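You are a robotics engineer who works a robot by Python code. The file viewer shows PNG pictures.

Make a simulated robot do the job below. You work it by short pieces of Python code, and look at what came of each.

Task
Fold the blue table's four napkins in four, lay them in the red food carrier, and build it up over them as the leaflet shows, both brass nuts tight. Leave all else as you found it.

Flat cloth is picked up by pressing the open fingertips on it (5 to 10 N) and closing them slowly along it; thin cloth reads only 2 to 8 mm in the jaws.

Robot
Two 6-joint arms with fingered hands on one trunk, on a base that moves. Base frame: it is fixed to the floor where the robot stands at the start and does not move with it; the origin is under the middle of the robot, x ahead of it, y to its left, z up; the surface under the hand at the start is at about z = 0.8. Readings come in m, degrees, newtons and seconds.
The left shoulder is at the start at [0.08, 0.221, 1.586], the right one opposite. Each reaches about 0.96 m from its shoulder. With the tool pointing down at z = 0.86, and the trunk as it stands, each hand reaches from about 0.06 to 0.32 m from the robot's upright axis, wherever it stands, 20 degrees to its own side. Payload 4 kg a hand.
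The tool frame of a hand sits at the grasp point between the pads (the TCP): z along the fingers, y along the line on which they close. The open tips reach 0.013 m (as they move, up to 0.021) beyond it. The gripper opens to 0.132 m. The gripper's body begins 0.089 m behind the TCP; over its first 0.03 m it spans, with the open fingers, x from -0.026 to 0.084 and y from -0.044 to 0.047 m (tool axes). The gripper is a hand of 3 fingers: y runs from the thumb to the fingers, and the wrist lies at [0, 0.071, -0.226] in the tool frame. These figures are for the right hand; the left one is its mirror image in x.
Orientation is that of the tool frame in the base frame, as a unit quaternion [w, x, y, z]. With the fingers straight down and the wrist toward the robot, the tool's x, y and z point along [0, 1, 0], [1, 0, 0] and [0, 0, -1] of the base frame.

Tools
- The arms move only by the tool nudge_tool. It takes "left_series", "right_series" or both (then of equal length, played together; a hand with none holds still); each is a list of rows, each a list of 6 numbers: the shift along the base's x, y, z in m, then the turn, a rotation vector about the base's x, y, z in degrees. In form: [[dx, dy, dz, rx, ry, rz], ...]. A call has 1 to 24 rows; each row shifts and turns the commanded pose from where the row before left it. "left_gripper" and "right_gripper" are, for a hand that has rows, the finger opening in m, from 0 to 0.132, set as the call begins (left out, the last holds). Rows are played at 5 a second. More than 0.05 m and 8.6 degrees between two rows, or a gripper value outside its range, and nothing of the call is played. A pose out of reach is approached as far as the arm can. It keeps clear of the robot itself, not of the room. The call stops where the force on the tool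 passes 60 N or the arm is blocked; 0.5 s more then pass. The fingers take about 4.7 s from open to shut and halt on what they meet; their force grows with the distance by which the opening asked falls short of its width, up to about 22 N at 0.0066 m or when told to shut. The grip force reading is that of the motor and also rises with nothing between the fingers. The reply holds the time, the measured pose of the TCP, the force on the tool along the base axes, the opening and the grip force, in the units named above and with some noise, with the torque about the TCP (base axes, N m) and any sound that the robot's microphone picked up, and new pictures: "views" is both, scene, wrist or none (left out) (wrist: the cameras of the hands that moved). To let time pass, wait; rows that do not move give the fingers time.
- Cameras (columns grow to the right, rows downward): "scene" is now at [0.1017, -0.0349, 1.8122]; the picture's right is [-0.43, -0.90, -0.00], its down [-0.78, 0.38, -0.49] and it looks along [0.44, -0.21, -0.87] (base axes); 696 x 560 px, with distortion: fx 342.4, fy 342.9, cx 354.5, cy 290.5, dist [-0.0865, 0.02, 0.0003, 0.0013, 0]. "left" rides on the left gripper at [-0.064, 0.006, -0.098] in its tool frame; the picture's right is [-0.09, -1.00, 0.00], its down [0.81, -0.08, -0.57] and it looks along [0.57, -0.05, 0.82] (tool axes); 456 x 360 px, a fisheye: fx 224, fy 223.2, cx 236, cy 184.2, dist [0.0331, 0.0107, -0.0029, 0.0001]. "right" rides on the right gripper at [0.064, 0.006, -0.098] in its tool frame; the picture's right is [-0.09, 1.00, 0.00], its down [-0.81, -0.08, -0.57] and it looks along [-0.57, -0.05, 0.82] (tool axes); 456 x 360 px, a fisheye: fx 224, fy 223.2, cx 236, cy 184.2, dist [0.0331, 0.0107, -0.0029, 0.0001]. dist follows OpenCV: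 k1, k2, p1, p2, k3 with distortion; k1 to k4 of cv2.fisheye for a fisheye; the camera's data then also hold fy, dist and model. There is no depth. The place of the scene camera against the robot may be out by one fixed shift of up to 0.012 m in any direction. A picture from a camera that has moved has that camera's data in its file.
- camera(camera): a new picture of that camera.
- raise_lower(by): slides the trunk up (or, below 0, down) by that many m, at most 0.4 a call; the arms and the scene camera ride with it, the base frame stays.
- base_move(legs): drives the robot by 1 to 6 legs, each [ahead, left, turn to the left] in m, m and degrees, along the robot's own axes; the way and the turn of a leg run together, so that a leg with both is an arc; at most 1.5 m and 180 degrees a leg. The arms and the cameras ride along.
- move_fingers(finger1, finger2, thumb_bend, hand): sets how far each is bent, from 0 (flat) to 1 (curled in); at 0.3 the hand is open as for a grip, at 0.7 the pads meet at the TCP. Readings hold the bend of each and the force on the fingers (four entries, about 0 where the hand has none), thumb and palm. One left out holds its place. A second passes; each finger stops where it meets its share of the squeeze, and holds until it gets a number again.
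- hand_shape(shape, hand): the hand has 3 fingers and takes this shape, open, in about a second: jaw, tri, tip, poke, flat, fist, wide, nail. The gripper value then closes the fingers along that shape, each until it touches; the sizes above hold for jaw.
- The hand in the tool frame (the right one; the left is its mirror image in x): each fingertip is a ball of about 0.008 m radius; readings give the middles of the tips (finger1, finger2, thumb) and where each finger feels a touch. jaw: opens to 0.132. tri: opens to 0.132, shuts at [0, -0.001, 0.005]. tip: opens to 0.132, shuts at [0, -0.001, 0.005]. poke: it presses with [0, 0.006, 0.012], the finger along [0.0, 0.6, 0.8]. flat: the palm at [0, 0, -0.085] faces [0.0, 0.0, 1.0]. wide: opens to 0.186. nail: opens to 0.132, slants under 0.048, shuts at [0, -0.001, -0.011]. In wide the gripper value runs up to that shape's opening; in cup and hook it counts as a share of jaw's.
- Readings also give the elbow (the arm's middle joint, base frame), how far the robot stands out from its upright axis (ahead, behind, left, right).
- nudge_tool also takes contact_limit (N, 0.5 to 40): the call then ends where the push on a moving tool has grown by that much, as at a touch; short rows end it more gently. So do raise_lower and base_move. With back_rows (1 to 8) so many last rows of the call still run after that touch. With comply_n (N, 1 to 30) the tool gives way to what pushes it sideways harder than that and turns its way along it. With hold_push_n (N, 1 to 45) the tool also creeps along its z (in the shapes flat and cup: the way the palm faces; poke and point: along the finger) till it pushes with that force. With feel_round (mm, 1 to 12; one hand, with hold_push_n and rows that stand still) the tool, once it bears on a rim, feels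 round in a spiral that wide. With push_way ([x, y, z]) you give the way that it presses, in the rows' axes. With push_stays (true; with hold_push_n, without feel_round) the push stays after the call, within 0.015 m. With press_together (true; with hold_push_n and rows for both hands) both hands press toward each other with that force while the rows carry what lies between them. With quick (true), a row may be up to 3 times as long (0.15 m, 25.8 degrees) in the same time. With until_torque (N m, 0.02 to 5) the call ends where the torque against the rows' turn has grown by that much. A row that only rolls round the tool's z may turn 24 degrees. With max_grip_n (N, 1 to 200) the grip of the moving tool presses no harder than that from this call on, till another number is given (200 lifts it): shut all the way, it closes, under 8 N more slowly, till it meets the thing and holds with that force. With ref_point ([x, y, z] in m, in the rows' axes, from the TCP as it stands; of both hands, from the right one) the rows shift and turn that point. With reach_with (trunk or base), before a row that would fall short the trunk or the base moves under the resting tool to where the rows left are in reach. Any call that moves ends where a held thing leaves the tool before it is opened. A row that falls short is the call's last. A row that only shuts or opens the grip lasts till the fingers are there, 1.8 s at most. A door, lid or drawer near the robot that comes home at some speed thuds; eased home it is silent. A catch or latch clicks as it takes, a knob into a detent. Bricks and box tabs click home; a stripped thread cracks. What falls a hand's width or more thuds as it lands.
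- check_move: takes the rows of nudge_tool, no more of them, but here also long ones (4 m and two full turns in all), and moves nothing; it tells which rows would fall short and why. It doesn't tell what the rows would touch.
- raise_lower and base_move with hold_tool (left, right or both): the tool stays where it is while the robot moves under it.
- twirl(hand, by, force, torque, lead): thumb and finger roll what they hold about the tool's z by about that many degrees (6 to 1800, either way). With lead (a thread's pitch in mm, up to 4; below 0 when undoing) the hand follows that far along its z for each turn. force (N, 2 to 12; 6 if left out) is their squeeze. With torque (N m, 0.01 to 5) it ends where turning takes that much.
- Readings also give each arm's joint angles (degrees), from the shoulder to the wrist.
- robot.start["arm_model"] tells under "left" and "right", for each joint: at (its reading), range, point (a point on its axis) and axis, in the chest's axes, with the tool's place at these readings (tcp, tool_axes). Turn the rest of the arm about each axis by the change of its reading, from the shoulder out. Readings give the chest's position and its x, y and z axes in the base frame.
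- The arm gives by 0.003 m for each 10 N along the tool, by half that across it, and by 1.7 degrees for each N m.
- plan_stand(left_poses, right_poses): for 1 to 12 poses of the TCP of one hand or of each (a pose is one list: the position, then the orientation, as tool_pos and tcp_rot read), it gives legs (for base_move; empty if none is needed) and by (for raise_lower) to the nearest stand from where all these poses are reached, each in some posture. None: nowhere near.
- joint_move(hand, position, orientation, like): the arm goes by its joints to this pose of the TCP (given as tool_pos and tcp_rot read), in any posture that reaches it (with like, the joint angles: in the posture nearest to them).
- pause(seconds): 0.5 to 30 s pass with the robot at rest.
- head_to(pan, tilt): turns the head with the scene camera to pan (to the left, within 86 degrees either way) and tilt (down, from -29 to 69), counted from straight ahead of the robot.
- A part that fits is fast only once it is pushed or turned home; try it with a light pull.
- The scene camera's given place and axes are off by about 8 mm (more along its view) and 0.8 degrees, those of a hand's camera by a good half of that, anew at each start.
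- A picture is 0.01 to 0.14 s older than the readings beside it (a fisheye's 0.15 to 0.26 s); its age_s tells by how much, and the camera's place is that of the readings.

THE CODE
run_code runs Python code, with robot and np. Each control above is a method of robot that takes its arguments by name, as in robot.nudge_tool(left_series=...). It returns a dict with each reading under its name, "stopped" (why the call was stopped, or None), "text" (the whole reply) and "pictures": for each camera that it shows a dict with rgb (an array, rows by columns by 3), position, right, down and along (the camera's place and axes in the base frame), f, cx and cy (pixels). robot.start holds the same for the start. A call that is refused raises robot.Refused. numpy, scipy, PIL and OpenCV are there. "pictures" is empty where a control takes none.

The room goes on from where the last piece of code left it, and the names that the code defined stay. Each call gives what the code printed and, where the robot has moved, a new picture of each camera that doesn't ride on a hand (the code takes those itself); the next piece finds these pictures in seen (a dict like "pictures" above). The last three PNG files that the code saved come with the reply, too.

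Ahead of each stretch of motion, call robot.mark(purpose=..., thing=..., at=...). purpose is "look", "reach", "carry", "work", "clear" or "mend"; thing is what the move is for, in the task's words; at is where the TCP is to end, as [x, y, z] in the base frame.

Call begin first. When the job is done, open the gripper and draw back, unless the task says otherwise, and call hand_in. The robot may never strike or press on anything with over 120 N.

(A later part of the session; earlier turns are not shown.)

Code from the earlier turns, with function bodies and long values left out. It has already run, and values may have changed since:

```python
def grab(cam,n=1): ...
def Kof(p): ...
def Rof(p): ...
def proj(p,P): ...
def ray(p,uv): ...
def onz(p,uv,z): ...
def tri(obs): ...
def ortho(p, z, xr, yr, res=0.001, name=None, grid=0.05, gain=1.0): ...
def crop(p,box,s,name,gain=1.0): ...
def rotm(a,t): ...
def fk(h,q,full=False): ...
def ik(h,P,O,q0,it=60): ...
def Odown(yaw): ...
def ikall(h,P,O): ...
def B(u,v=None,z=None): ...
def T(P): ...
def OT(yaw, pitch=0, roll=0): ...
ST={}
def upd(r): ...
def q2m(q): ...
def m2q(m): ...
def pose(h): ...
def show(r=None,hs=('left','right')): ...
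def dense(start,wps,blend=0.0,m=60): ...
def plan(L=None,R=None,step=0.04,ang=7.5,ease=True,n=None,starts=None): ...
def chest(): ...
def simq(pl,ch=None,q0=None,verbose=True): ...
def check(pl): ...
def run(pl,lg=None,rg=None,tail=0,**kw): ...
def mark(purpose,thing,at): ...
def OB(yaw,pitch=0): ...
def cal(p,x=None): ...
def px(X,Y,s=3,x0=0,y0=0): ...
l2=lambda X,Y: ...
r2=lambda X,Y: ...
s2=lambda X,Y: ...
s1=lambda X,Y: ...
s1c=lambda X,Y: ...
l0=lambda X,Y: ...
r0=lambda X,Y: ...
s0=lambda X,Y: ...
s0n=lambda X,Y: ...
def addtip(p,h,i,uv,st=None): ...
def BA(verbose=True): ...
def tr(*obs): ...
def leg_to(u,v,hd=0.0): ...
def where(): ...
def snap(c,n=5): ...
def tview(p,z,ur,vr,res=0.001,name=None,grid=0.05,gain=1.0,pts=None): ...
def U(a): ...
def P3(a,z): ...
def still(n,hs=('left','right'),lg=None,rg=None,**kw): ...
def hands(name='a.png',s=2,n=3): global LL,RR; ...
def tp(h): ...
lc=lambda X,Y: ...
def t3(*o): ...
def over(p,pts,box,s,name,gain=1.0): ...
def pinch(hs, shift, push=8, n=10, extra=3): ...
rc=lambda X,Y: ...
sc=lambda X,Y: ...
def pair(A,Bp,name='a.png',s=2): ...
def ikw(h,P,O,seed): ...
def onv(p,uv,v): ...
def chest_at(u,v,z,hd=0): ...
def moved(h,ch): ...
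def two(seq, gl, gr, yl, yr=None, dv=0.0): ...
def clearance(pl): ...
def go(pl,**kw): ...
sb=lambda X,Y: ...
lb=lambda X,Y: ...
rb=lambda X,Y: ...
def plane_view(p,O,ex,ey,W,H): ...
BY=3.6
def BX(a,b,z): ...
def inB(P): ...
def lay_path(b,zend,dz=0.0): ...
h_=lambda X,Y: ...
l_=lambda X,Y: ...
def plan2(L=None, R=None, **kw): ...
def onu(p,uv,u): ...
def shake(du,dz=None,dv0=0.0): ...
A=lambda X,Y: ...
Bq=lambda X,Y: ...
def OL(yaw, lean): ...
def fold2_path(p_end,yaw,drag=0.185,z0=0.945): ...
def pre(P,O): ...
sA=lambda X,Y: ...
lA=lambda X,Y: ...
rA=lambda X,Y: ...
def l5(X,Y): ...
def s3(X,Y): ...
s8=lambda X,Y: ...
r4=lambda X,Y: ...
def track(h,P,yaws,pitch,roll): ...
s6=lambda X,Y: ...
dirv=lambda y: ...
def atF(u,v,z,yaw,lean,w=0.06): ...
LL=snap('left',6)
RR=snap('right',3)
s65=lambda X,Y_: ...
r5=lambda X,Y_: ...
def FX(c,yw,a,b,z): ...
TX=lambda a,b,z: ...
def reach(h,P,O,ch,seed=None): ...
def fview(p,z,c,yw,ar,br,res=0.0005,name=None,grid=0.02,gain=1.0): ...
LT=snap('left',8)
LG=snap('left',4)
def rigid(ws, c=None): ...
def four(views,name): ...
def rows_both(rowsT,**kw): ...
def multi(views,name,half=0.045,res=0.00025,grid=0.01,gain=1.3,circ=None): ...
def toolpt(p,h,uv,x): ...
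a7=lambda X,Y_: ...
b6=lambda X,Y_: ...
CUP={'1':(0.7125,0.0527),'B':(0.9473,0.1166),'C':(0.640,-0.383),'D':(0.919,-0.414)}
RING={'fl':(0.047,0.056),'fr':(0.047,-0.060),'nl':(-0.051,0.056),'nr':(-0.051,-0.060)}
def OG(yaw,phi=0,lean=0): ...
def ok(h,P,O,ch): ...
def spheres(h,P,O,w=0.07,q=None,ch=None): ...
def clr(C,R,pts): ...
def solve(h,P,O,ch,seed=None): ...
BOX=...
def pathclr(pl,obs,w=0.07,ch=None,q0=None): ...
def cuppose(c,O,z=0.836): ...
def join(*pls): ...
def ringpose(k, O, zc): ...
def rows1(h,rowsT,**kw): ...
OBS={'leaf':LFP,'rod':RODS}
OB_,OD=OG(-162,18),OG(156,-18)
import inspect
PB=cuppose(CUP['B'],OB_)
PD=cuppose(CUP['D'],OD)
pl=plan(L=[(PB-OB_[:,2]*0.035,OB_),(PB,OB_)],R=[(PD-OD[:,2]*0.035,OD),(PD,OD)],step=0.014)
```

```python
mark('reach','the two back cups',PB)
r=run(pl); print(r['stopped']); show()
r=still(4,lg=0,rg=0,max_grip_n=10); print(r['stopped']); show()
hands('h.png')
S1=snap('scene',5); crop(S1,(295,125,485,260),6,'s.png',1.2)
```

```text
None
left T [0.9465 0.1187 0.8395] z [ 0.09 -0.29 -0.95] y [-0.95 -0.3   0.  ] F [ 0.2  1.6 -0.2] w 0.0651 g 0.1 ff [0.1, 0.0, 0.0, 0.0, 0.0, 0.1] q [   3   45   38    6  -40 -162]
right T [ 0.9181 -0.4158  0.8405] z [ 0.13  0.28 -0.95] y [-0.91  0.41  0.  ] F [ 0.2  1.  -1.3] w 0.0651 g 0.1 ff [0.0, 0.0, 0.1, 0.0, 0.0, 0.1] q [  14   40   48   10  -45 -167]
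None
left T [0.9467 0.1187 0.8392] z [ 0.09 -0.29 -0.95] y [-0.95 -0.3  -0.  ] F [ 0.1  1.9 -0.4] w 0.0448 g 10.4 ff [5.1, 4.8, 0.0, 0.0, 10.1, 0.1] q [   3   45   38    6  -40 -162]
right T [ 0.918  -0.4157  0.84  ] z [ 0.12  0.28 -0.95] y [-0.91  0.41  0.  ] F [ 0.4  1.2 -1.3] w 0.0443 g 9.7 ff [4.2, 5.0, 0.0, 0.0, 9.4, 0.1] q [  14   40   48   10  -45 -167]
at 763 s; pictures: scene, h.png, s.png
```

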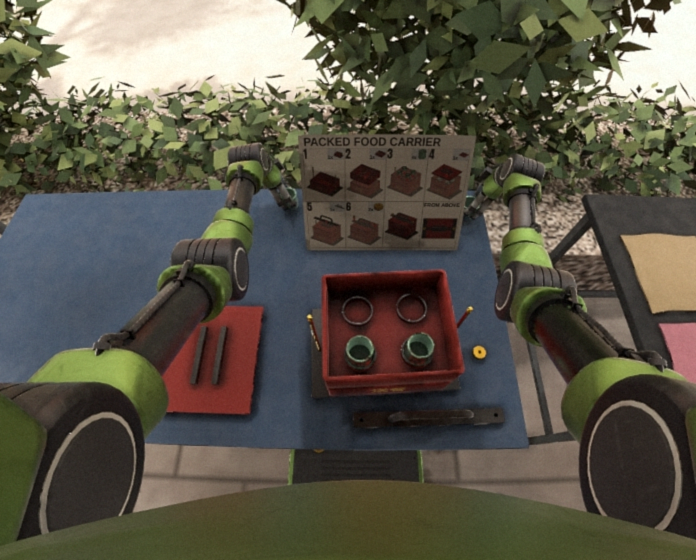

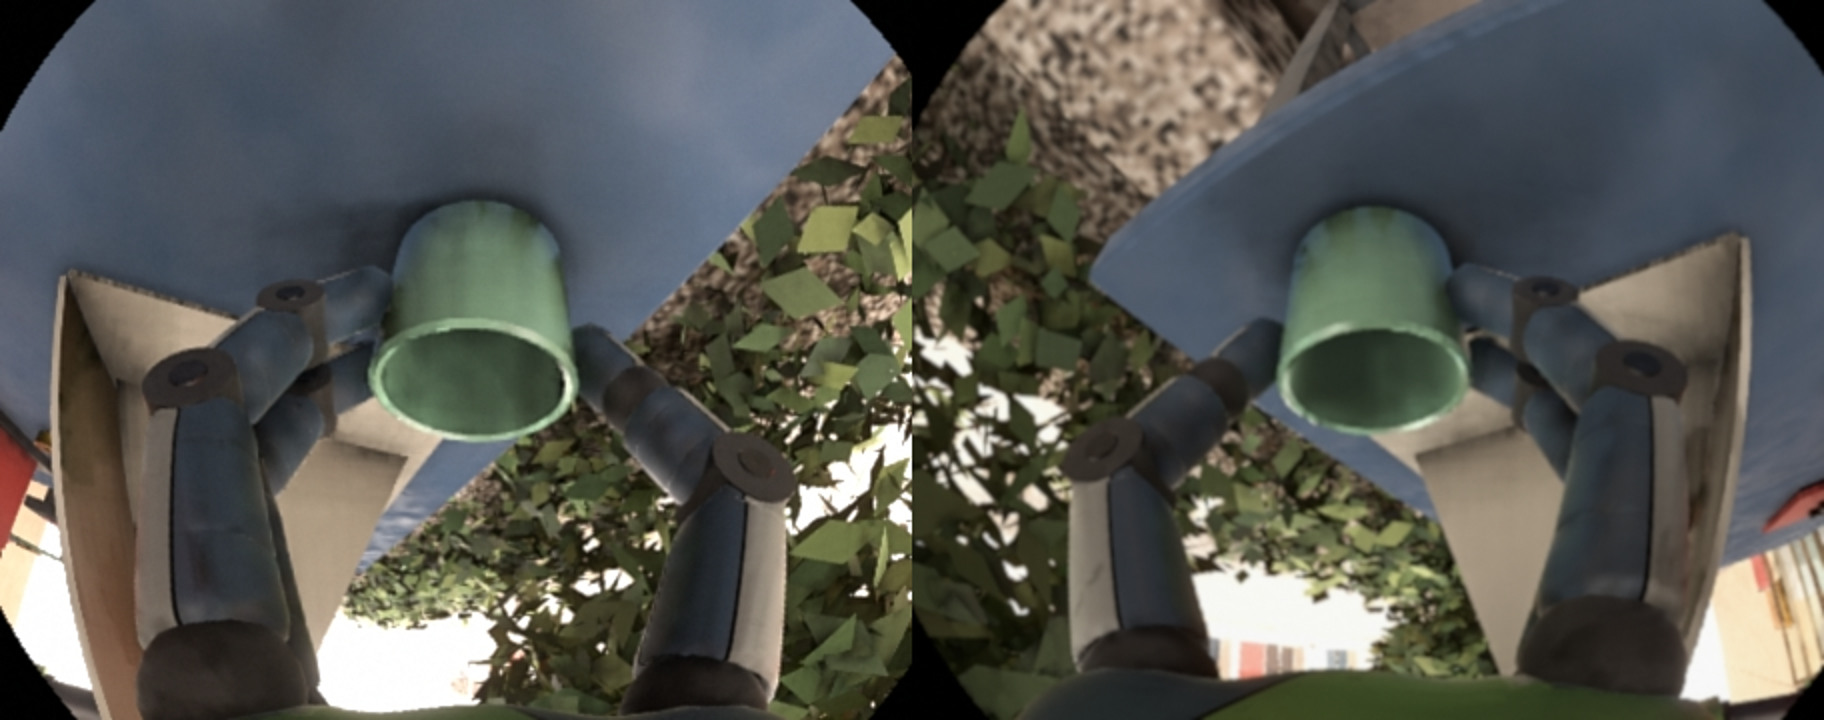

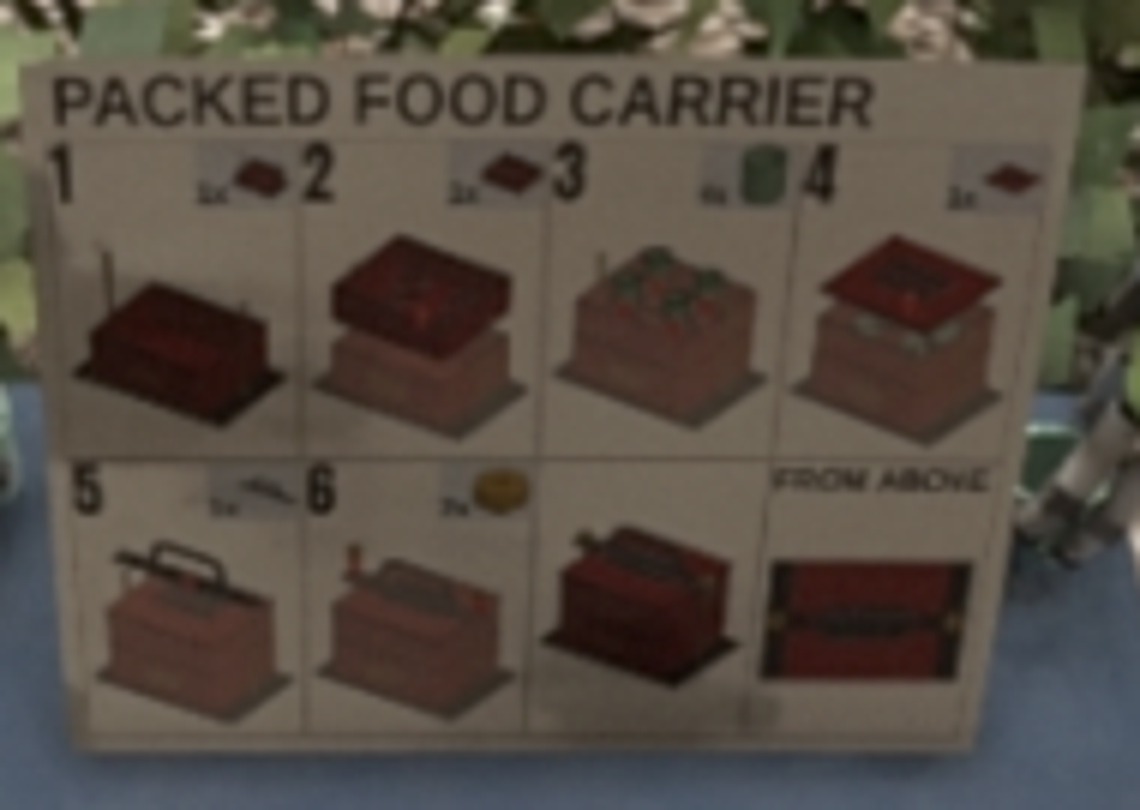

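```python
OLr=OG(-120+BY,18); ORr=OG(120+BY,-18)
PL0,_=pose('left'); PR0,_=pose('right')
L1=PL0+B(-0.012,0.022,0.04); R1=PR0+B(-0.012,-0.028,0.04)
pl1=plan(L=[(PL0+B(-0.001,0.002,0.012),OB_),(L1,OB_)],R=[(PR0+B(-0.001,-0.003,0.012),OD),(R1,OD)],step=0.02)
q1=simq(pl1); pathclr(pl1,OBS,0.045)
cp,cR=chest(); dz=0.19
for d in np.linspace(0,dz,5):
    ch=(cp+[0,0,d],cR)
    pathclr({'left':dict(P=[L1+[0,0,d]],O=[OB_]),'right':dict(P=[R1+[0,0,d]],O=[OD])},OBS,0.045,ch,q1)
ch=(cp+[0,0,dz],cR)
st={'left':(L1+[0,0,dz],OB_),'right':(R1+[0,0,dz],OD)}
RING['fl']=(0.049,0.058)
HL=ringpose('fl',OLr,0.98)
pl2=plan(L=[(B(0.78,0.13,1.07),OG(-148,18)),(B(0.62,0.0,1.06),OG(-125,18)),(HL+[0,0,0.06],OLr),(HL,OLr)],
         R=[(B(0.80,-0.45,1.07),OG(150,-18)),(B(0.68,-0.44,1.07),OG(135,-18)),(B(0.63,-0.42,1.065),ORr),(B(0.62,-0.41,1.06),ORr)],starts=st)
simq(pl2,ch,q1); pathclr(pl2,{**OBS,'box':BOX},0.045,ch,q1)
print(ST['trunk travel left (down, up)'])
```

```text
left n 4 maxerr 0.0001 at 4 min [   3   41   37    5  -50 -162] max [   5   45   52    6  -39 -161] end [   5   41   52    6  -50 -162]
right n 4 maxerr 0.0001 at 1 min [  14   38   46   10  -53 -169] max [  16   40   57   11  -44 -167] end [  16   38   57   11  -53 -169]
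{'left': {'leaf': 0.033, 'rod': 0.134}, 'right': {'leaf': 0.019, 'rod': 0.068}}
{'left': {'leaf': 0.055, 'rod': 0.138}, 'right': {'leaf': 0.047, 'rod': 0.078}}
{'left': {'leaf': 0.055, 'rod': 0.161}, 'right': {'leaf': 0.047, 'rod': 0.101}}
{'left': {'leaf': 0.055, 'rod': 0.187}, 'right': {'leaf': 0.049, 'rod': 0.132}}
{'left': {'leaf': 0.054, 'rod': 0.218}, 'right': {'leaf': 0.055, 'rod': 0.169}}
{'left': {'leaf': 0.06, 'rod': 0.253}, 'right': {'leaf': 0.069, 'rod': 0.209}}
left n 15 maxerr 0.0001 at 0 min [ -49   -7   52  -45 -104 -162] max [  5  41 117   6 -50 -67] end [-49  -7 105 -44 -97 -67]
right n 15 maxerr 0.0002 at 14 min [  16  -11   57  -15  -71 -169] max [  21   38  121   11  -53 -133] end [  16  -11  121  -15  -70 -133]
{'left': {'leaf': 0.06, 'rod': 0.054, 'box': 0.027}, 'right': {'leaf': 0.069, 'rod': 0.109, 'box': 0.119}}
[-0.627, 0.213]
at 763 s; pictures: none, as the robot has not moved
```

```python
mark('carry','the two back cups, to the far rings of the tray',HL)
r=go(pl1); print(r['stopped'])
r=upd(robot.raise_lower(by=0.19)); print(r['stopped']); show()
pl2=plan(L=[(B(0.78,0.13,1.07),OG(-148,18)),(B(0.62,0.0,1.06),OG(-125,18)),(HL+[0,0,0.06],OLr),(HL,OLr)],
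         R=[(B(0.80,-0.45,1.07),OG(150,-18)),(B(0.68,-0.44,1.07),OG(135,-18)),(B(0.63,-0.42,1.065),ORr),(B(0.62,-0.41,1.06),ORr)])
assert clearance(pl2)>0.135
r=go(pl2,tail=1); print(r['stopped']); show()
hands('h.png')
multi([(LL,T(BX(*RING['fl'],0))[:2],z) for z in (0.930,0.9455,0.994)],'m.png',circ=(0.025,0.0295,0.0325))
```

```text
left n 4 maxerr 0.0001 at 4 min [   3   41   37    5  -50 -162] max [   5   45   52    6  -39 -161] end [   5   41   52    6  -50 -162]
right n 4 maxerr 0.0001 at 1 min [  14   38   46   10  -53 -169] max [  16   40   57   11  -44 -167] end [  16   38   57   11  -53 -169]
None
None
left T [0.9339 0.1402 1.069 ] z [ 0.09 -0.29 -0.95] y [-0.95 -0.31  0.  ] F [ 0.6  1.1 -2.1] w 0.0448 g 9.7 ff [5.1, 4.9, 0.1, 0.0, 9.9, 0.0] q [   5   40   54    6  -51 -162]
right T [ 0.906  -0.4438  1.0688] z [ 0.13  0.28 -0.95] y [-0.91  0.41  0.  ] F [-0.3  0.3 -2.2] w 0.0443 g 9.8 ff [4.1, 5.0, 0.0, 0.0, 9.3, 0.0] q [  16   38   58   11  -53 -169]
min axis distance between arms 0.244
left n 15 maxerr 0.0001 at 2 min [ -49   -7   53  -45 -104 -162] max [  5  40 118   6 -50 -67] end [-49  -7 105 -44 -98 -67]
right n 15 maxerr 0.0002 at 14 min [  16  -11   57  -15  -71 -169] max [  21   38  121   11  -53 -133] end [  16  -11  121  -15  -70 -133]
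None
left T [ 0.546  -0.0859  0.9852] z [ 0.28 -0.14 -0.95] y [-0.44 -0.9   0.  ] F [ 0.8  0.2 -2.2] w 0.0448 g 9.6 ff [5.3, 4.7, 0.0, 0.0, 10.1, 0.0] q [-49  -7 106 -44 -98 -67]
right T [ 0.6198 -0.4104  1.0618] z [ 0.26  0.16 -0.95] y [-0.55  0.83 -0.01] F [ 0.1  0.5 -2.5] w 0.0443 g 9.6 ff [4.3, 4.9, 0.0, 0.0, 9.3, 0.0] q [  15  -11  122  -15  -70 -133]
at 771 s; pictures: scene, h.png, m.png
```

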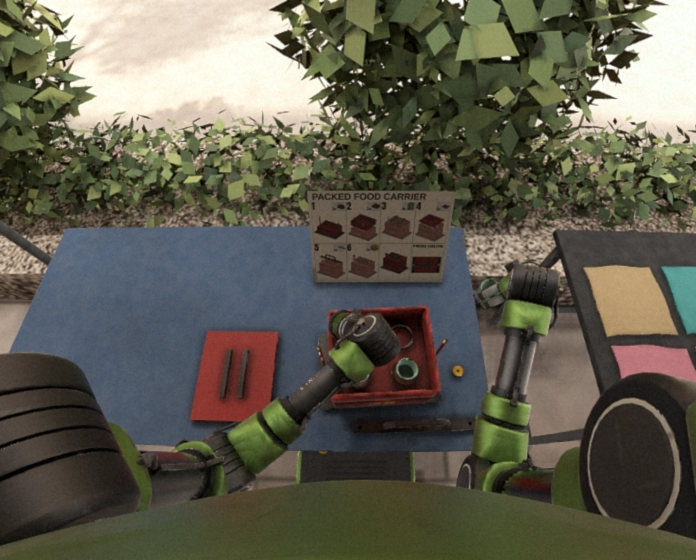

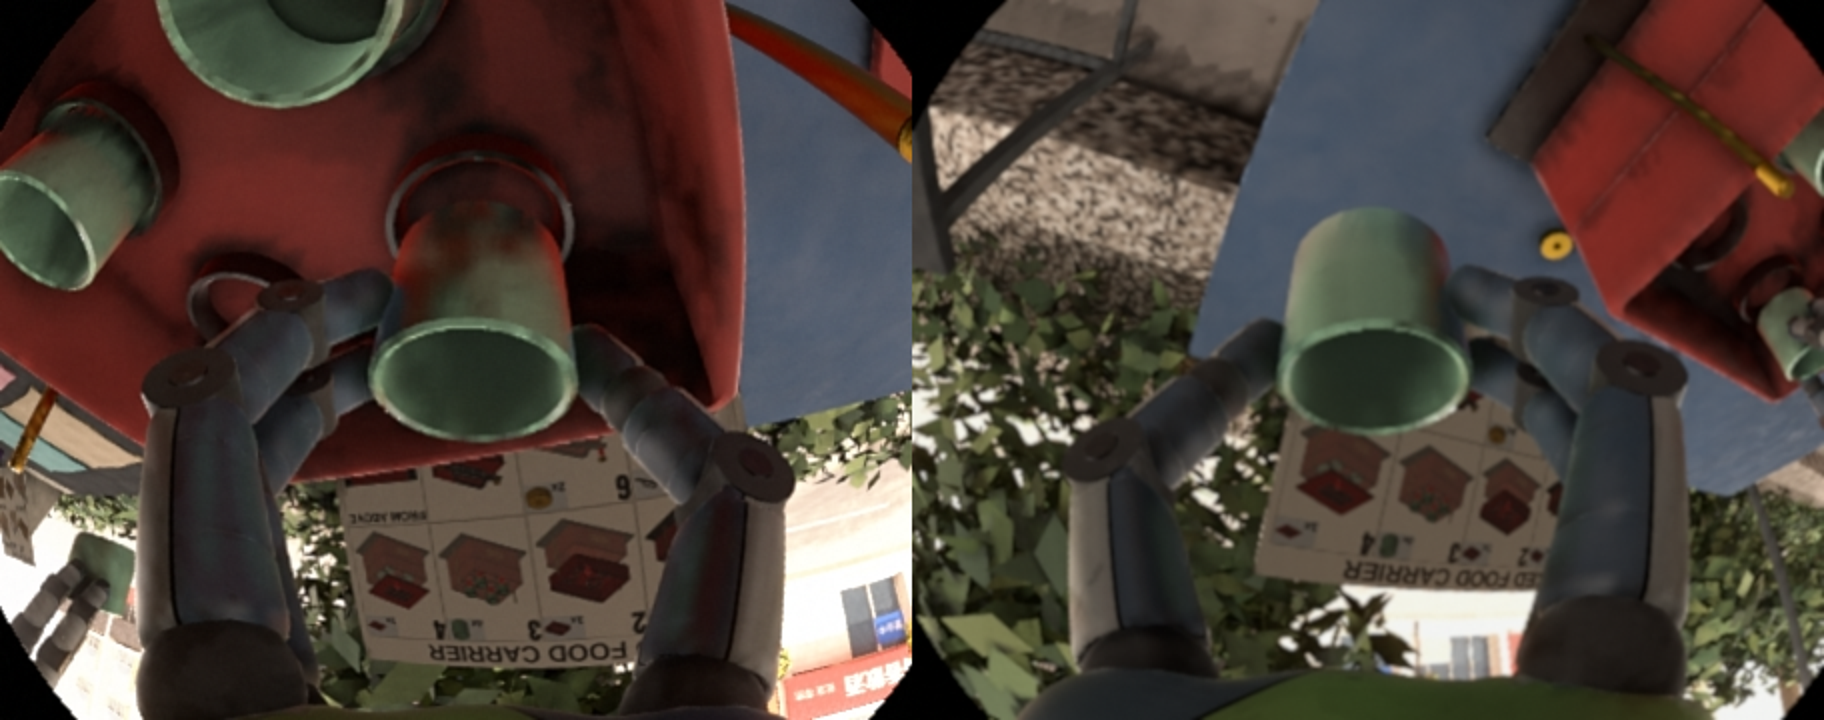

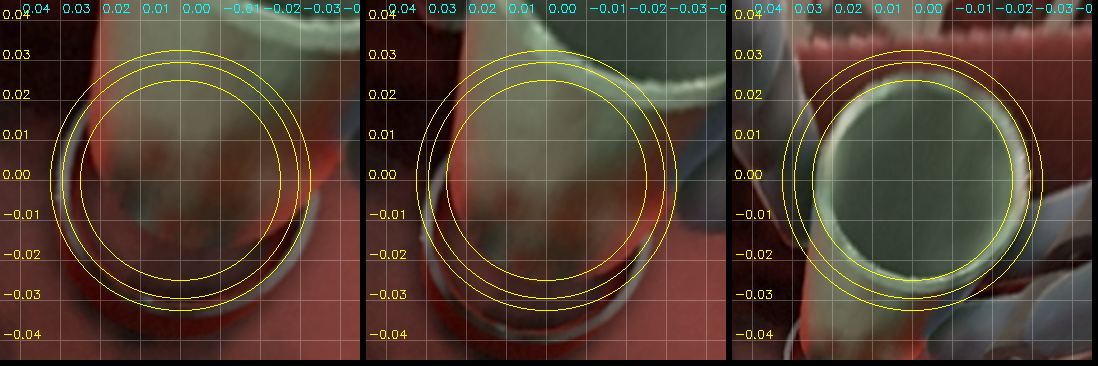

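```python
mark('carry','cup into the far left ring',pose('left')[0]-[0,0,0.028])
r=rows1('left',[(-0.0005,-0.0005,-0.008),(0,0,-0.007),(0,0,-0.005),(0,0,-0.004),(0,0,-0.003),(0,0,-0.003),(0,0,-0.002)],contact_limit=3); print(r['stopped']); show(hs=('left',))
LL=snap('left',3); crop(LL,(0,0,456,360),2,'h.png')
```

```text
stopped in row 7 (left hand): the force on the tool changed by as much as was asked; the commanded pose now lies on the row's line, as far along as the tool got
left T [ 0.5455 -0.0867  0.9569] z [ 0.28 -0.14 -0.95] y [-0.44 -0.9   0.  ] F [ 0.8  0.8 -2.1] w 0.0448 g 10.0 ff [5.2, 4.6, 0.1, 0.0, 10.0, 0.0] q [-49  -7 101 -43 -94 -64]
at 773 s; pictures: scene, h.png
```

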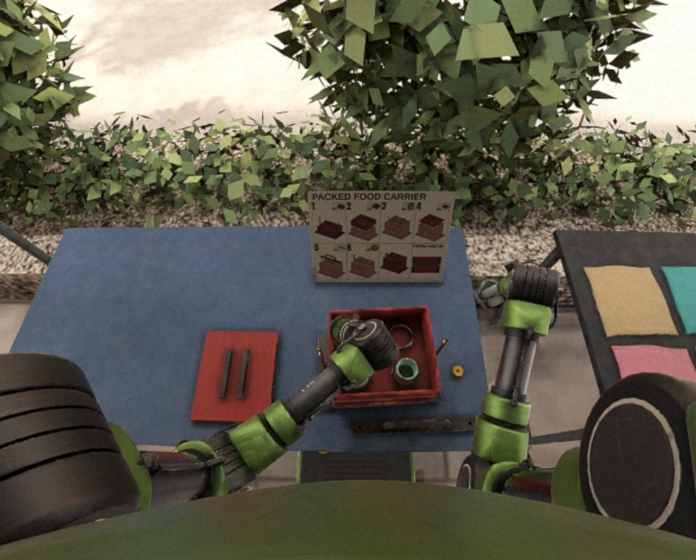

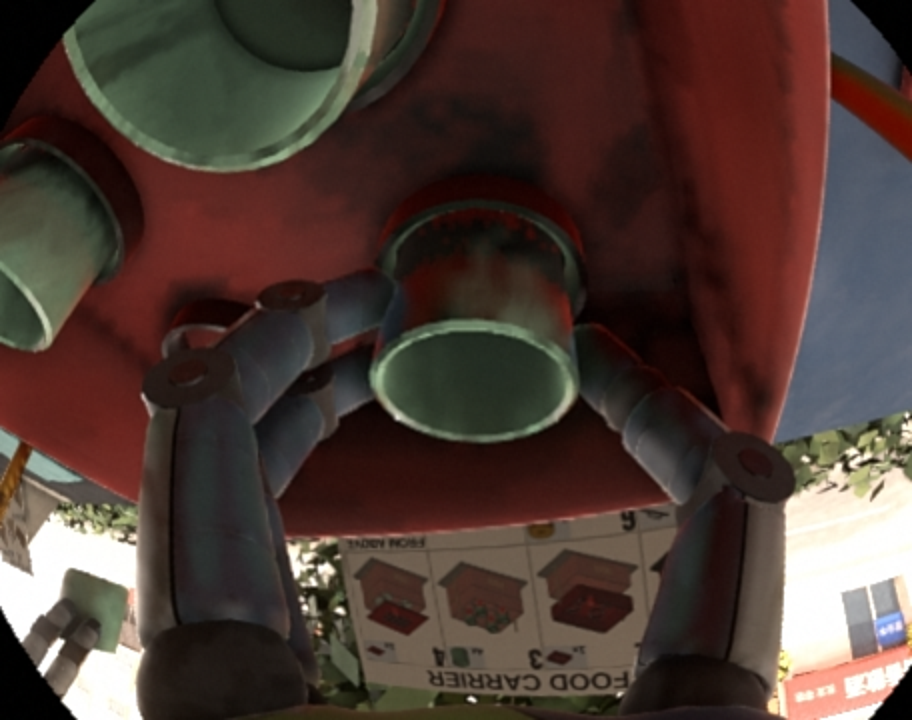

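```python
S2=snap('scene',6)
tview(S2,0.816,(0.32,0.63),(0.12,0.40),0.0005,'s.png',0.02,1.3)
pair(LG,LT,'p.png',2)
print(T(LG['position']),T(LT['position']))
```

```text
[0.64095683 0.39263389 0.95328783] [0.64660736 0.39396875 1.03117285]
at 773 s; pictures: s.png, p.png
```

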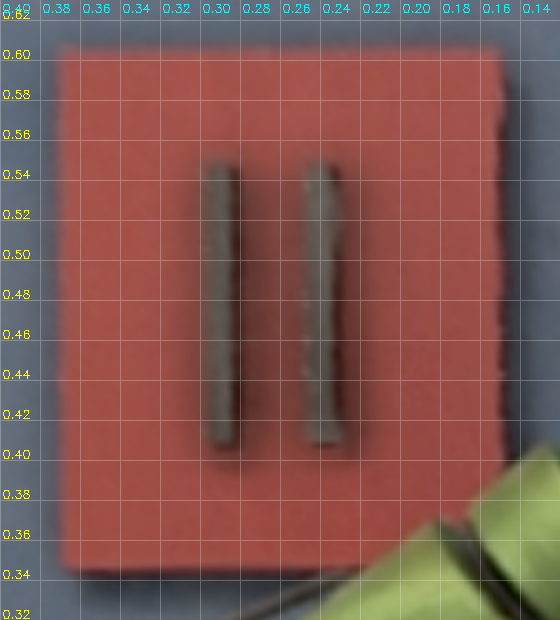

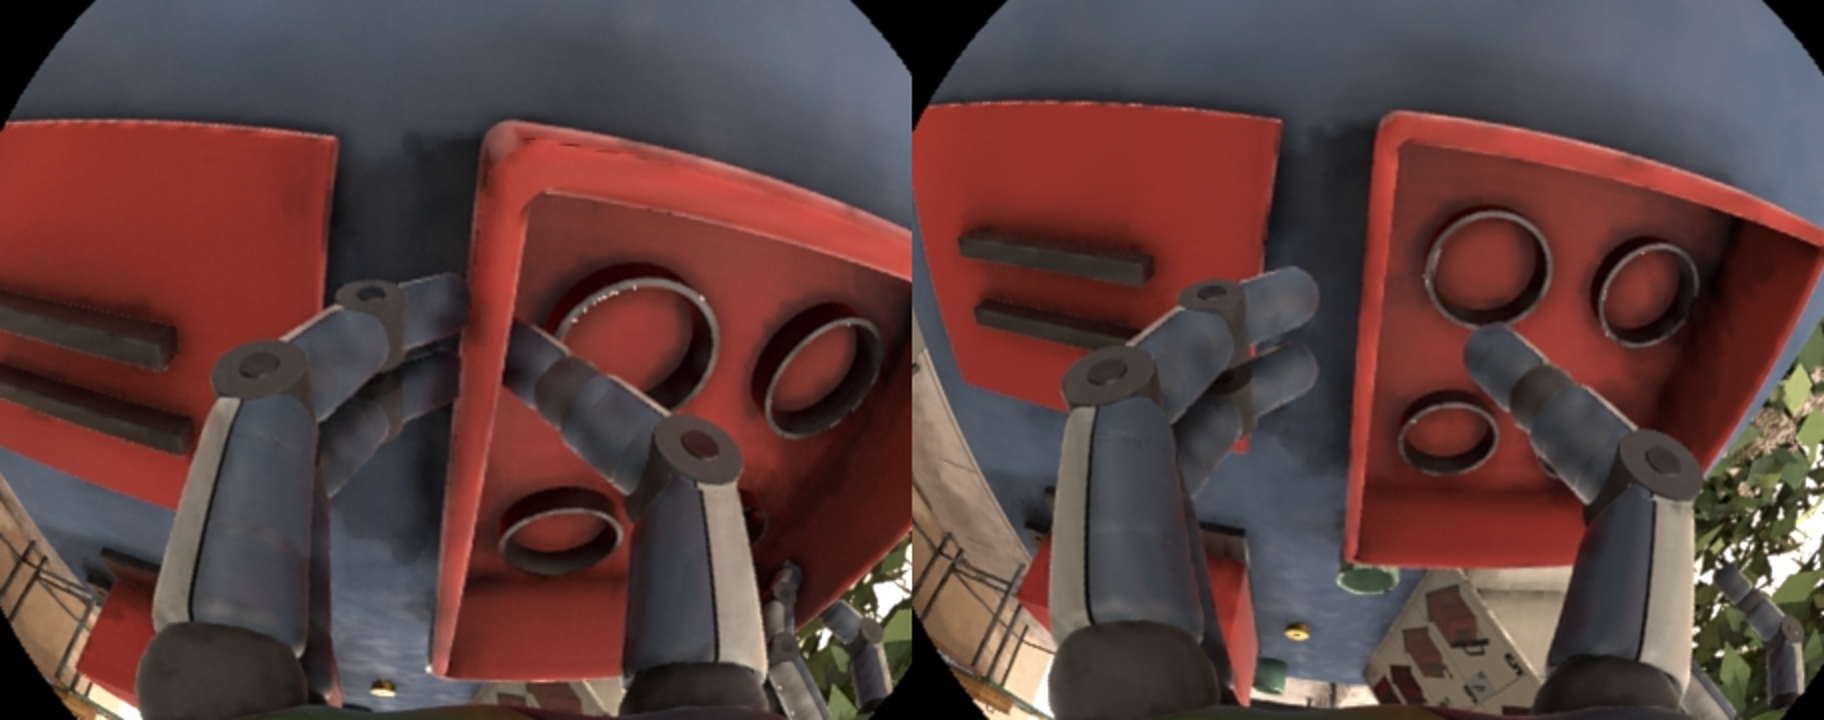

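```python
PL0,O0=pose('left')
mark('clear','cup in the far left ring',PL0+[0,0,0.09])
r=still(1,hs=('left',),lg=0.054); show(hs=('left',))
pl=plan(L=[(PL0+[0,0,0.03],OLr),(PL0+B(-0.005,0.005,0.095),OLr)],step=0.035)
r=go(pl); print(r['stopped'])
HR=ringpose('fr',ORr,0.98)
OLid=OT(-90); LIDC=(0.474,0.259)
pl2=plan(L=[(B(0.53,0.05,1.065),OG(-108,12)),(B(0.49,0.20,1.00),OG(-95,4)),(B(0.476,0.255,0.93),OLid),(B(*LIDC,0.89),OLid)],
         R=[(B(0.61,-0.37,1.065),ORr),(B(0.58,-0.27,1.06),ORr),(HR+[0,0,0.06],ORr),(HR,ORr)])
simq(pl2); pathclr(pl2,{**OBS,'box':BOX},0.055); clearance(pl2); check(pl2)
```

```text
left T [ 0.5455 -0.0867  0.9572] z [ 0.28 -0.14 -0.95] y [-0.44 -0.9   0.  ] F [ 0.6  0.7 -1.5] w 0.0527 g 0.1 ff [0.1, 0.0, 0.0, 0.0, 0.0, 0.0] q [-49  -7 101 -43 -94 -64]
left n 4 maxerr 0.0000 at 0 min [ -49   -7  101  -45 -106  -75] max [-49  -7 116 -43 -94 -64] end [ -49   -7  116  -45 -106  -75]
None
left n 26 maxerr 0.4511 at 26 min [ -49  -20   77  -45 -105 -172] max [ 40   5 128  50 -66 -75] end [  40    5   77   42  -91 -172]
right n 26 maxerr 0.0000 at 17 min [ -28  -19  116  -39  -86 -133] max [ 15 -10 127 -15 -70 -87] end [-28 -19 116 -39 -78 -87]
{'left': {'leaf': 0.291, 'rod': 0.022, 'box': 0.06}, 'right': {'leaf': 0.258, 'rod': 0.054, 'box': 0.025}}
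min axis distance between arms 0.246
left hand would fall short: row 11, 12, 13, 14, 15, 16, 17, 18, 19, 20, 21, 22, 23, 24 (row 11: joint 6 at its end (1 is at the shoulder); short by 0.004 m and 3.0 degrees; another posture of the arm reaches the last pose; with reach_with the robot looks for a place from which the rows are in reach)
left fingertips at the last pose, as now bent (base frame): [[0.505, 0.181, 0.921], [0.487, 0.167, 0.928], [0.541, 0.119, 0.925]]
right fingertips at the last pose, as now bent (base frame): [[0.476, -0.295, 1.034], [0.496, -0.284, 1.042], [0.508, -0.347, 1.039]]
at 777 s; pictures: scene
```

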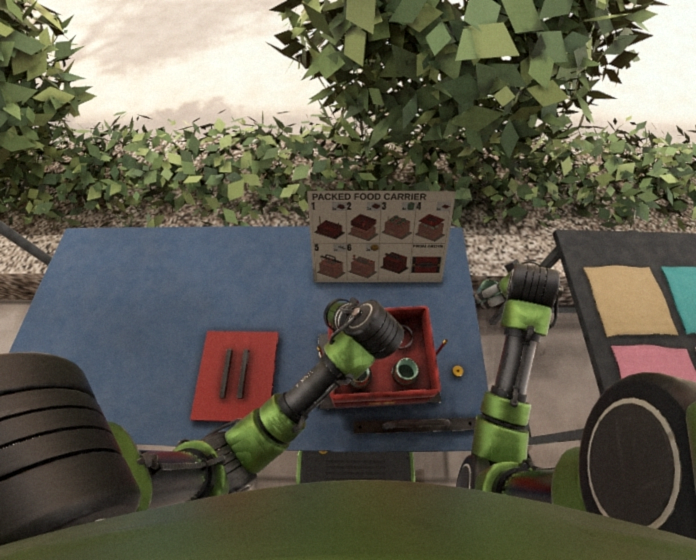

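```python
show()
for P,O in zip(pl2['left']['P'],pl2['left']['O']): print(T(P).round(3), T(O[:,1]).round(2), T(O[:,2]).round(2))
for P,O in zip(pl2['right']['P'][::3],pl2['right']['O'][::3]): print('R',T(P).round(3), T(O[:,1]).round(2), T(O[:,2]).round(2))
```

```text
left T [ 0.5413 -0.0815  1.0504] z [ 0.28 -0.14 -0.95] y [-0.44 -0.9   0.  ] F [ 1.  -0.5 -1.9] w 0.0532 g 0.0 ff [0.0, 0.1, 0.0, 0.0, 0.0, 0.0] q [ -49   -7  116  -45 -105  -75]
right T [ 0.6198 -0.4104  1.0618] z [ 0.26  0.16 -0.95] y [-0.55  0.83 -0.01] F [ 0.   0.7 -2.2] w 0.0443 g 9.8 ff [4.2, 5.0, 0.1, 0.1, 9.3, 0.0] q [  15  -11  122  -15  -70 -133]
[ 0.541 -0.081  1.05 ] [-0.44 -0.9   0.  ] [ 0.28 -0.14 -0.95]
[ 0.541 -0.078  1.051] [-0.5  -0.87  0.01] [ 0.27 -0.16 -0.95]
[ 0.54  -0.07   1.052] [-0.6  -0.8   0.02] [ 0.25 -0.21 -0.95]
[ 0.54  -0.062  1.053] [-0.7  -0.72  0.03] [ 0.22 -0.25 -0.94]
[ 0.539 -0.054  1.053] [-0.78 -0.62  0.04] [ 0.18 -0.29 -0.94]
[ 0.538 -0.046  1.054] [-0.85 -0.52  0.05] [ 0.15 -0.33 -0.93]
[ 0.538 -0.038  1.055] [-0.91 -0.41  0.05] [ 0.1  -0.36 -0.93]
[ 0.537 -0.03   1.056] [-0.96 -0.29  0.06] [ 0.06 -0.38 -0.92]
[ 0.536 -0.023  1.057] [-0.98 -0.17  0.06] [ 0.01 -0.4  -0.92]
[ 0.536 -0.015  1.058] [-1.   -0.04  0.06] [-0.04 -0.41 -0.91]
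[ 0.535 -0.007  1.059] [-0.99  0.08  0.06] [-0.09 -0.42 -0.9 ]
[5.34e-01 1.00e-03 1.06e+00] [-0.98  0.21  0.06] [-0.14 -0.42 -0.9 ]
[0.534 0.009 1.06 ] [-0.94  0.33  0.05] [-0.19 -0.41 -0.89]
[0.533 0.017 1.061] [-0.9   0.44  0.05] [-0.24 -0.4  -0.89]
[0.532 0.025 1.062] [-0.83  0.55  0.04] [-0.29 -0.38 -0.88]
[0.532 0.033 1.063] [-0.76  0.65  0.03] [-0.33 -0.35 -0.88]
[0.531 0.04  1.064] [-0.67  0.74  0.02] [-0.38 -0.32 -0.87]
[0.53  0.048 1.065] [-0.57  0.82  0.  ] [-0.41 -0.28 -0.87]
[0.523 0.077 1.053] [-0.58  0.81  0.  ] [-0.39 -0.28 -0.88]
[0.514 0.111 1.039] [-0.62  0.78  0.01] [-0.36 -0.28 -0.89]
[0.505 0.145 1.024] [-0.66  0.75  0.01] [-0.32 -0.28 -0.91]
[0.495 0.179 1.009] [-0.7   0.71  0.  ] [-0.28 -0.27 -0.92]
[0.488 0.209 0.988] [-0.73  0.68  0.  ] [-0.25 -0.27 -0.93]
[0.482 0.233 0.958] [-0.76  0.65  0.  ] [-0.22 -0.25 -0.94]
[0.476 0.255 0.928] [-0.78  0.63  0.  ] [-0.2  -0.24 -0.95]
[0.475 0.258 0.903] [-0.78  0.63  0.  ] [-0.2  -0.24 -0.95]
[0.474 0.259 0.89 ] [-0.78  0.63  0.  ] [-0.2  -0.24 -0.95]
R [ 0.62  -0.41   1.062] [-0.55  0.83 -0.01] [ 0.26  0.16 -0.95]
R [ 0.618 -0.404  1.062] [-0.55  0.83 -0.01] [ 0.26  0.16 -0.95]
R [ 0.617 -0.397  1.063] [-0.55  0.83 -0.01] [ 0.26  0.16 -0.95]
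R [ 0.615 -0.39   1.063] [-0.55  0.83 -0.  ] [ 0.26  0.17 -0.95]
R [ 0.613 -0.383  1.064] [-0.55  0.83 -0.  ] [ 0.26  0.17 -0.95]
R [ 0.611 -0.375  1.065] [-0.55  0.83 -0.  ] [ 0.26  0.17 -0.95]
R [ 0.605 -0.352  1.064] [-0.55  0.83  0.  ] [ 0.26  0.17 -0.95]
R [ 0.584 -0.284  1.061] [-0.55  0.83  0.  ] [ 0.26  0.17 -0.95]
R [ 0.552 -0.206  1.042] [-0.55  0.83  0.  ] [ 0.26  0.17 -0.95]
at 777 s; pictures: none, as the robot has not moved
```

```python
O0=np.array([[0,1,0],[1,0,0],[0,0,-1]],float).T
print(T(OT(-90)[:,1]),T(OT(-90)[:,2]), np.abs(OG(-120+BY,18)-OLr).max(), np.abs(OG(156,-18)-OD).max())
OLid=OT(-90)
pl2=plan(L=[(B(0.53,0.05,1.07),OG(-108,12)),(B(0.49,0.20,1.00),OG(-95,4)),(B(0.476,0.255,0.93),OLid),(B(*LIDC,0.89),OLid)],
         R=[(B(0.61,-0.37,1.065),ORr),(B(0.58,-0.27,1.06),ORr),(HR+[0,0,0.06],ORr),(HR,ORr)])
simq(pl2); pathclr(pl2,{**OBS,'box':BOX},0.07); clearance(pl2); check(pl2)
```

```text
[ 1.04430026e-16 -1.00000000e+00  0.00000000e+00] [ 0.  0. -1.] 0.0 0.0
left n 13 maxerr 0.0000 at 6 min [ -49  -22  101  -45 -107  -98] max [ 12  -7 128 -39 -76 -75] end [ 12 -19 101 -40 -76 -95]
right n 13 maxerr 0.0001 at 1 min [ -28  -19  116  -39  -86 -133] max [ 15 -10 127 -15 -70 -87] end [-28 -19 116 -39 -78 -87]
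{'left': {'leaf': 0.308, 'rod': 0.036, 'box': 0.059}, 'right': {'leaf': 0.256, 'rod': 0.053, 'box': 0.019}}
min axis distance between arms 0.246
every row is in reach
left fingertips at the last pose, as now bent (base frame): [[0.499, 0.122, 0.886], [0.522, 0.116, 0.886], [0.526, 0.188, 0.887]]
right fingertips at the last pose, as now bent (base frame): [[0.476, -0.296, 0.976], [0.496, -0.284, 0.984], [0.508, -0.347, 0.981]]
at 777 s; pictures: scene
```

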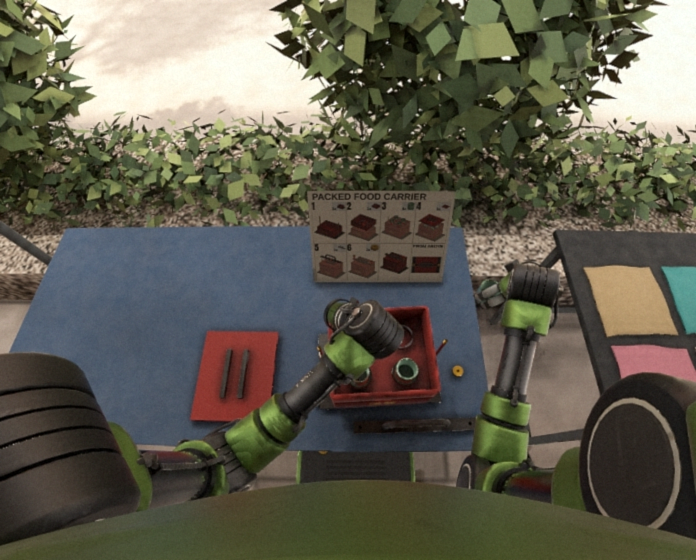

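```python
mark('carry','the last cup, to the far right ring (left hand on its way to the lid)',HR)
r=go(pl2,lg=0.085,tail=1); print(r['stopped']); show()
hands('h.png'); LLid=LL
multi([(RR,T(BX(*RING['fr'],0))[:2],z) for z in (0.930,0.9455,0.994)],'m.png',circ=(0.025,0.0295,0.0325))
```

```text
left n 13 maxerr 0.0000 at 6 min [ -49  -22  101  -45 -107  -98] max [ 12  -7 128 -39 -76 -75] end [ 12 -19 101 -40 -76 -95]
right n 13 maxerr 0.0001 at 1 min [ -28  -19  116  -39  -86 -133] max [ 15 -10 127 -15 -70 -87] end [-28 -19 116 -39 -78 -87]
None
left T [0.4737 0.2595 0.8907] z [ 0.  0. -1.] y [-0. -1. -0.] F [ 0.5 -0.2  0. ] w 0.0845 g 0.1 ff [0.1, 0.0, 0.2, 0.1, 0.1, 0.0] q [ 13 -19 102 -40 -76 -95]
right T [ 0.5524 -0.2061  0.9849] z [ 0.26  0.17 -0.95] y [-0.55  0.83  0.  ] F [ 0.1  0.5 -2.3] w 0.0446 g 10.1 ff [4.9, 4.7, 0.0, 0.1, 10.1, 0.1] q [-28 -20 116 -39 -78 -86]
at 780 s; pictures: scene, h.png, m.png
```

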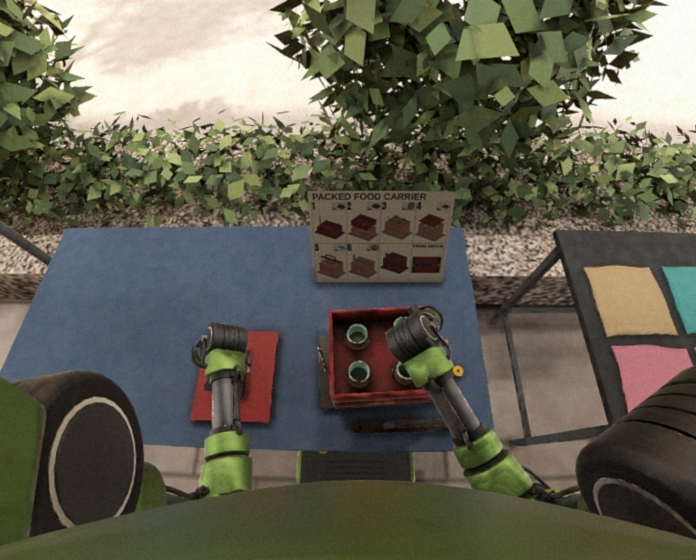

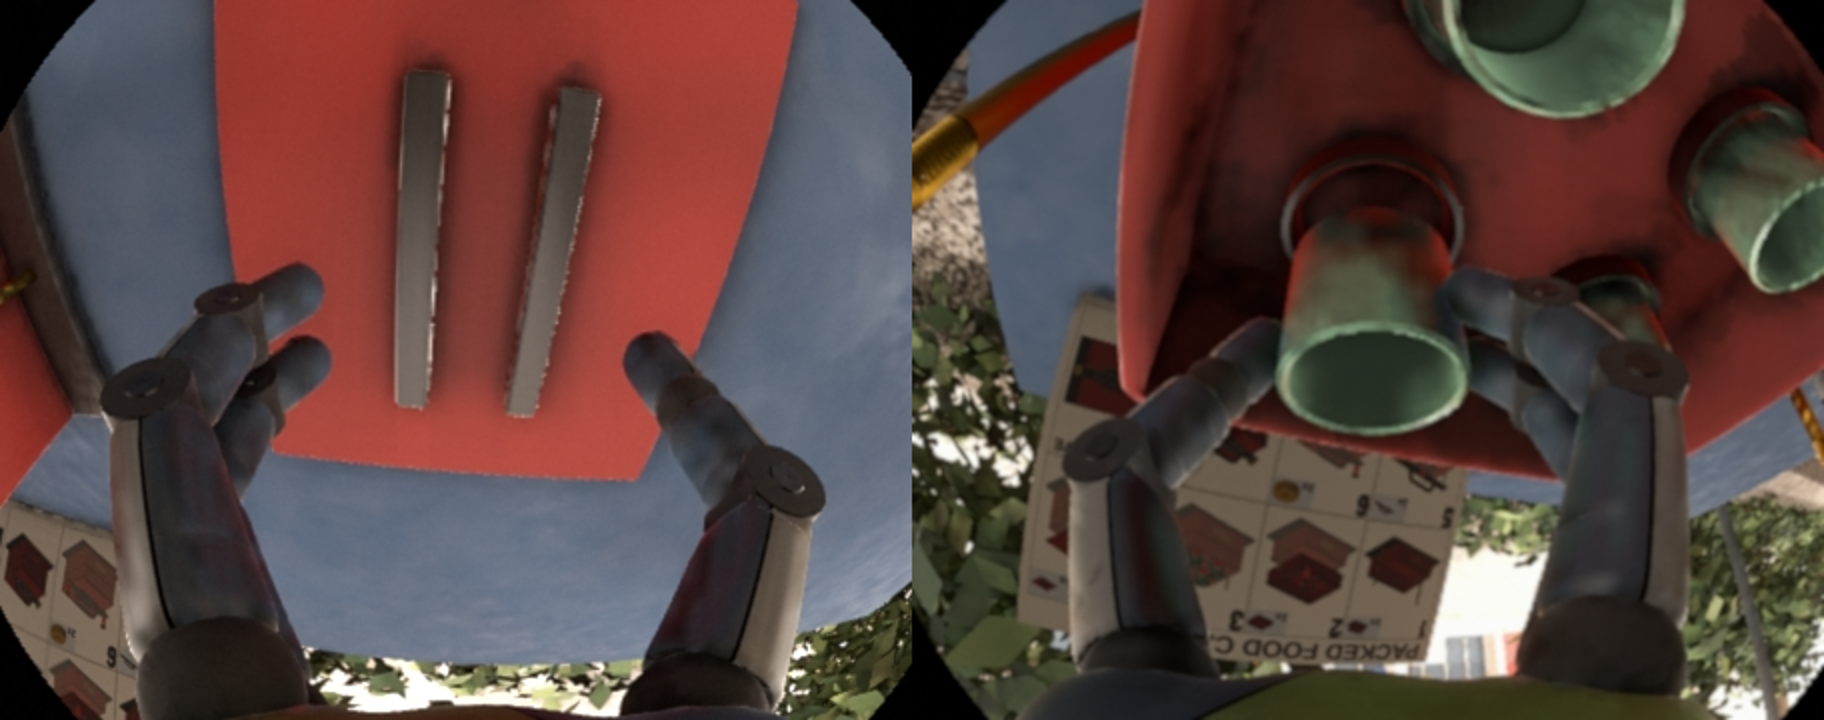

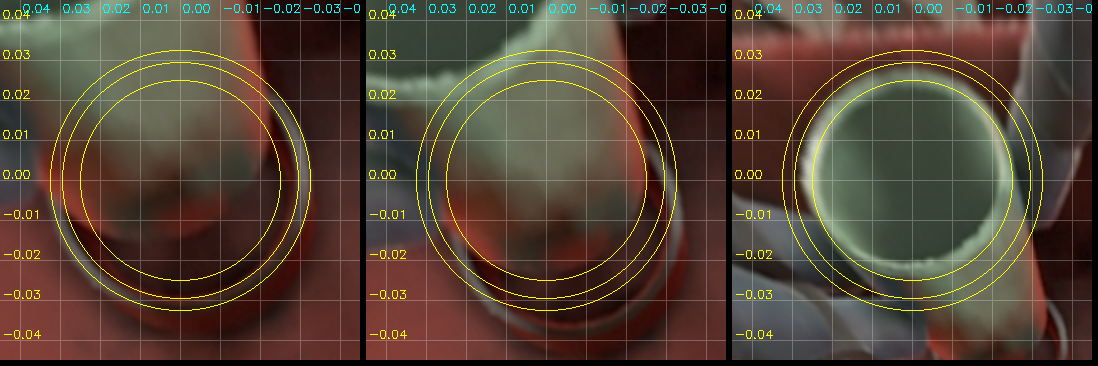

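```python
mark('carry','cup into the far right ring',pose('right')[0]-[0,0,0.028])
r=rows1('right',[(-0.0005,0,-0.008),(0,0,-0.007),(0,0,-0.005),(0,0,-0.004),(0,0,-0.003),(0,0,-0.003),(0,0,-0.002)],contact_limit=3); print(r['stopped']); show(hs=('right',))
RR=snap('right',3); crop(RR,(0,0,456,360),2,'h.png')
LLid=snap('left',5)
four([(LLid,0.816,LIDC,0,(-0.15,0.15),(-0.13,0.13),0.0005,0.02),(LLid,0.828,LIDC,0,(-0.09,0.09),(-0.06,0.06),0.0003,0.01),(LT,0.828,LIDC,0,(-0.09,0.09),(-0.06,0.06),0.0003,0.01)],'m.png')
```

```text
stopped in row 6 (right hand): the force on the tool changed by as much as was asked; the commanded pose now lies on the row's line, as far along as the tool got
right T [ 0.5519 -0.2057  0.9634] z [ 0.26  0.17 -0.95] y [-0.55  0.83  0.  ] F [ 0.2  0.8 -2. ] w 0.0448 g 9.6 ff [5.2, 4.8, 0.0, 0.0, 9.8, 0.0] q [-29 -20 112 -40 -75 -84]
at 782 s; pictures: scene, h.png, m.png
```

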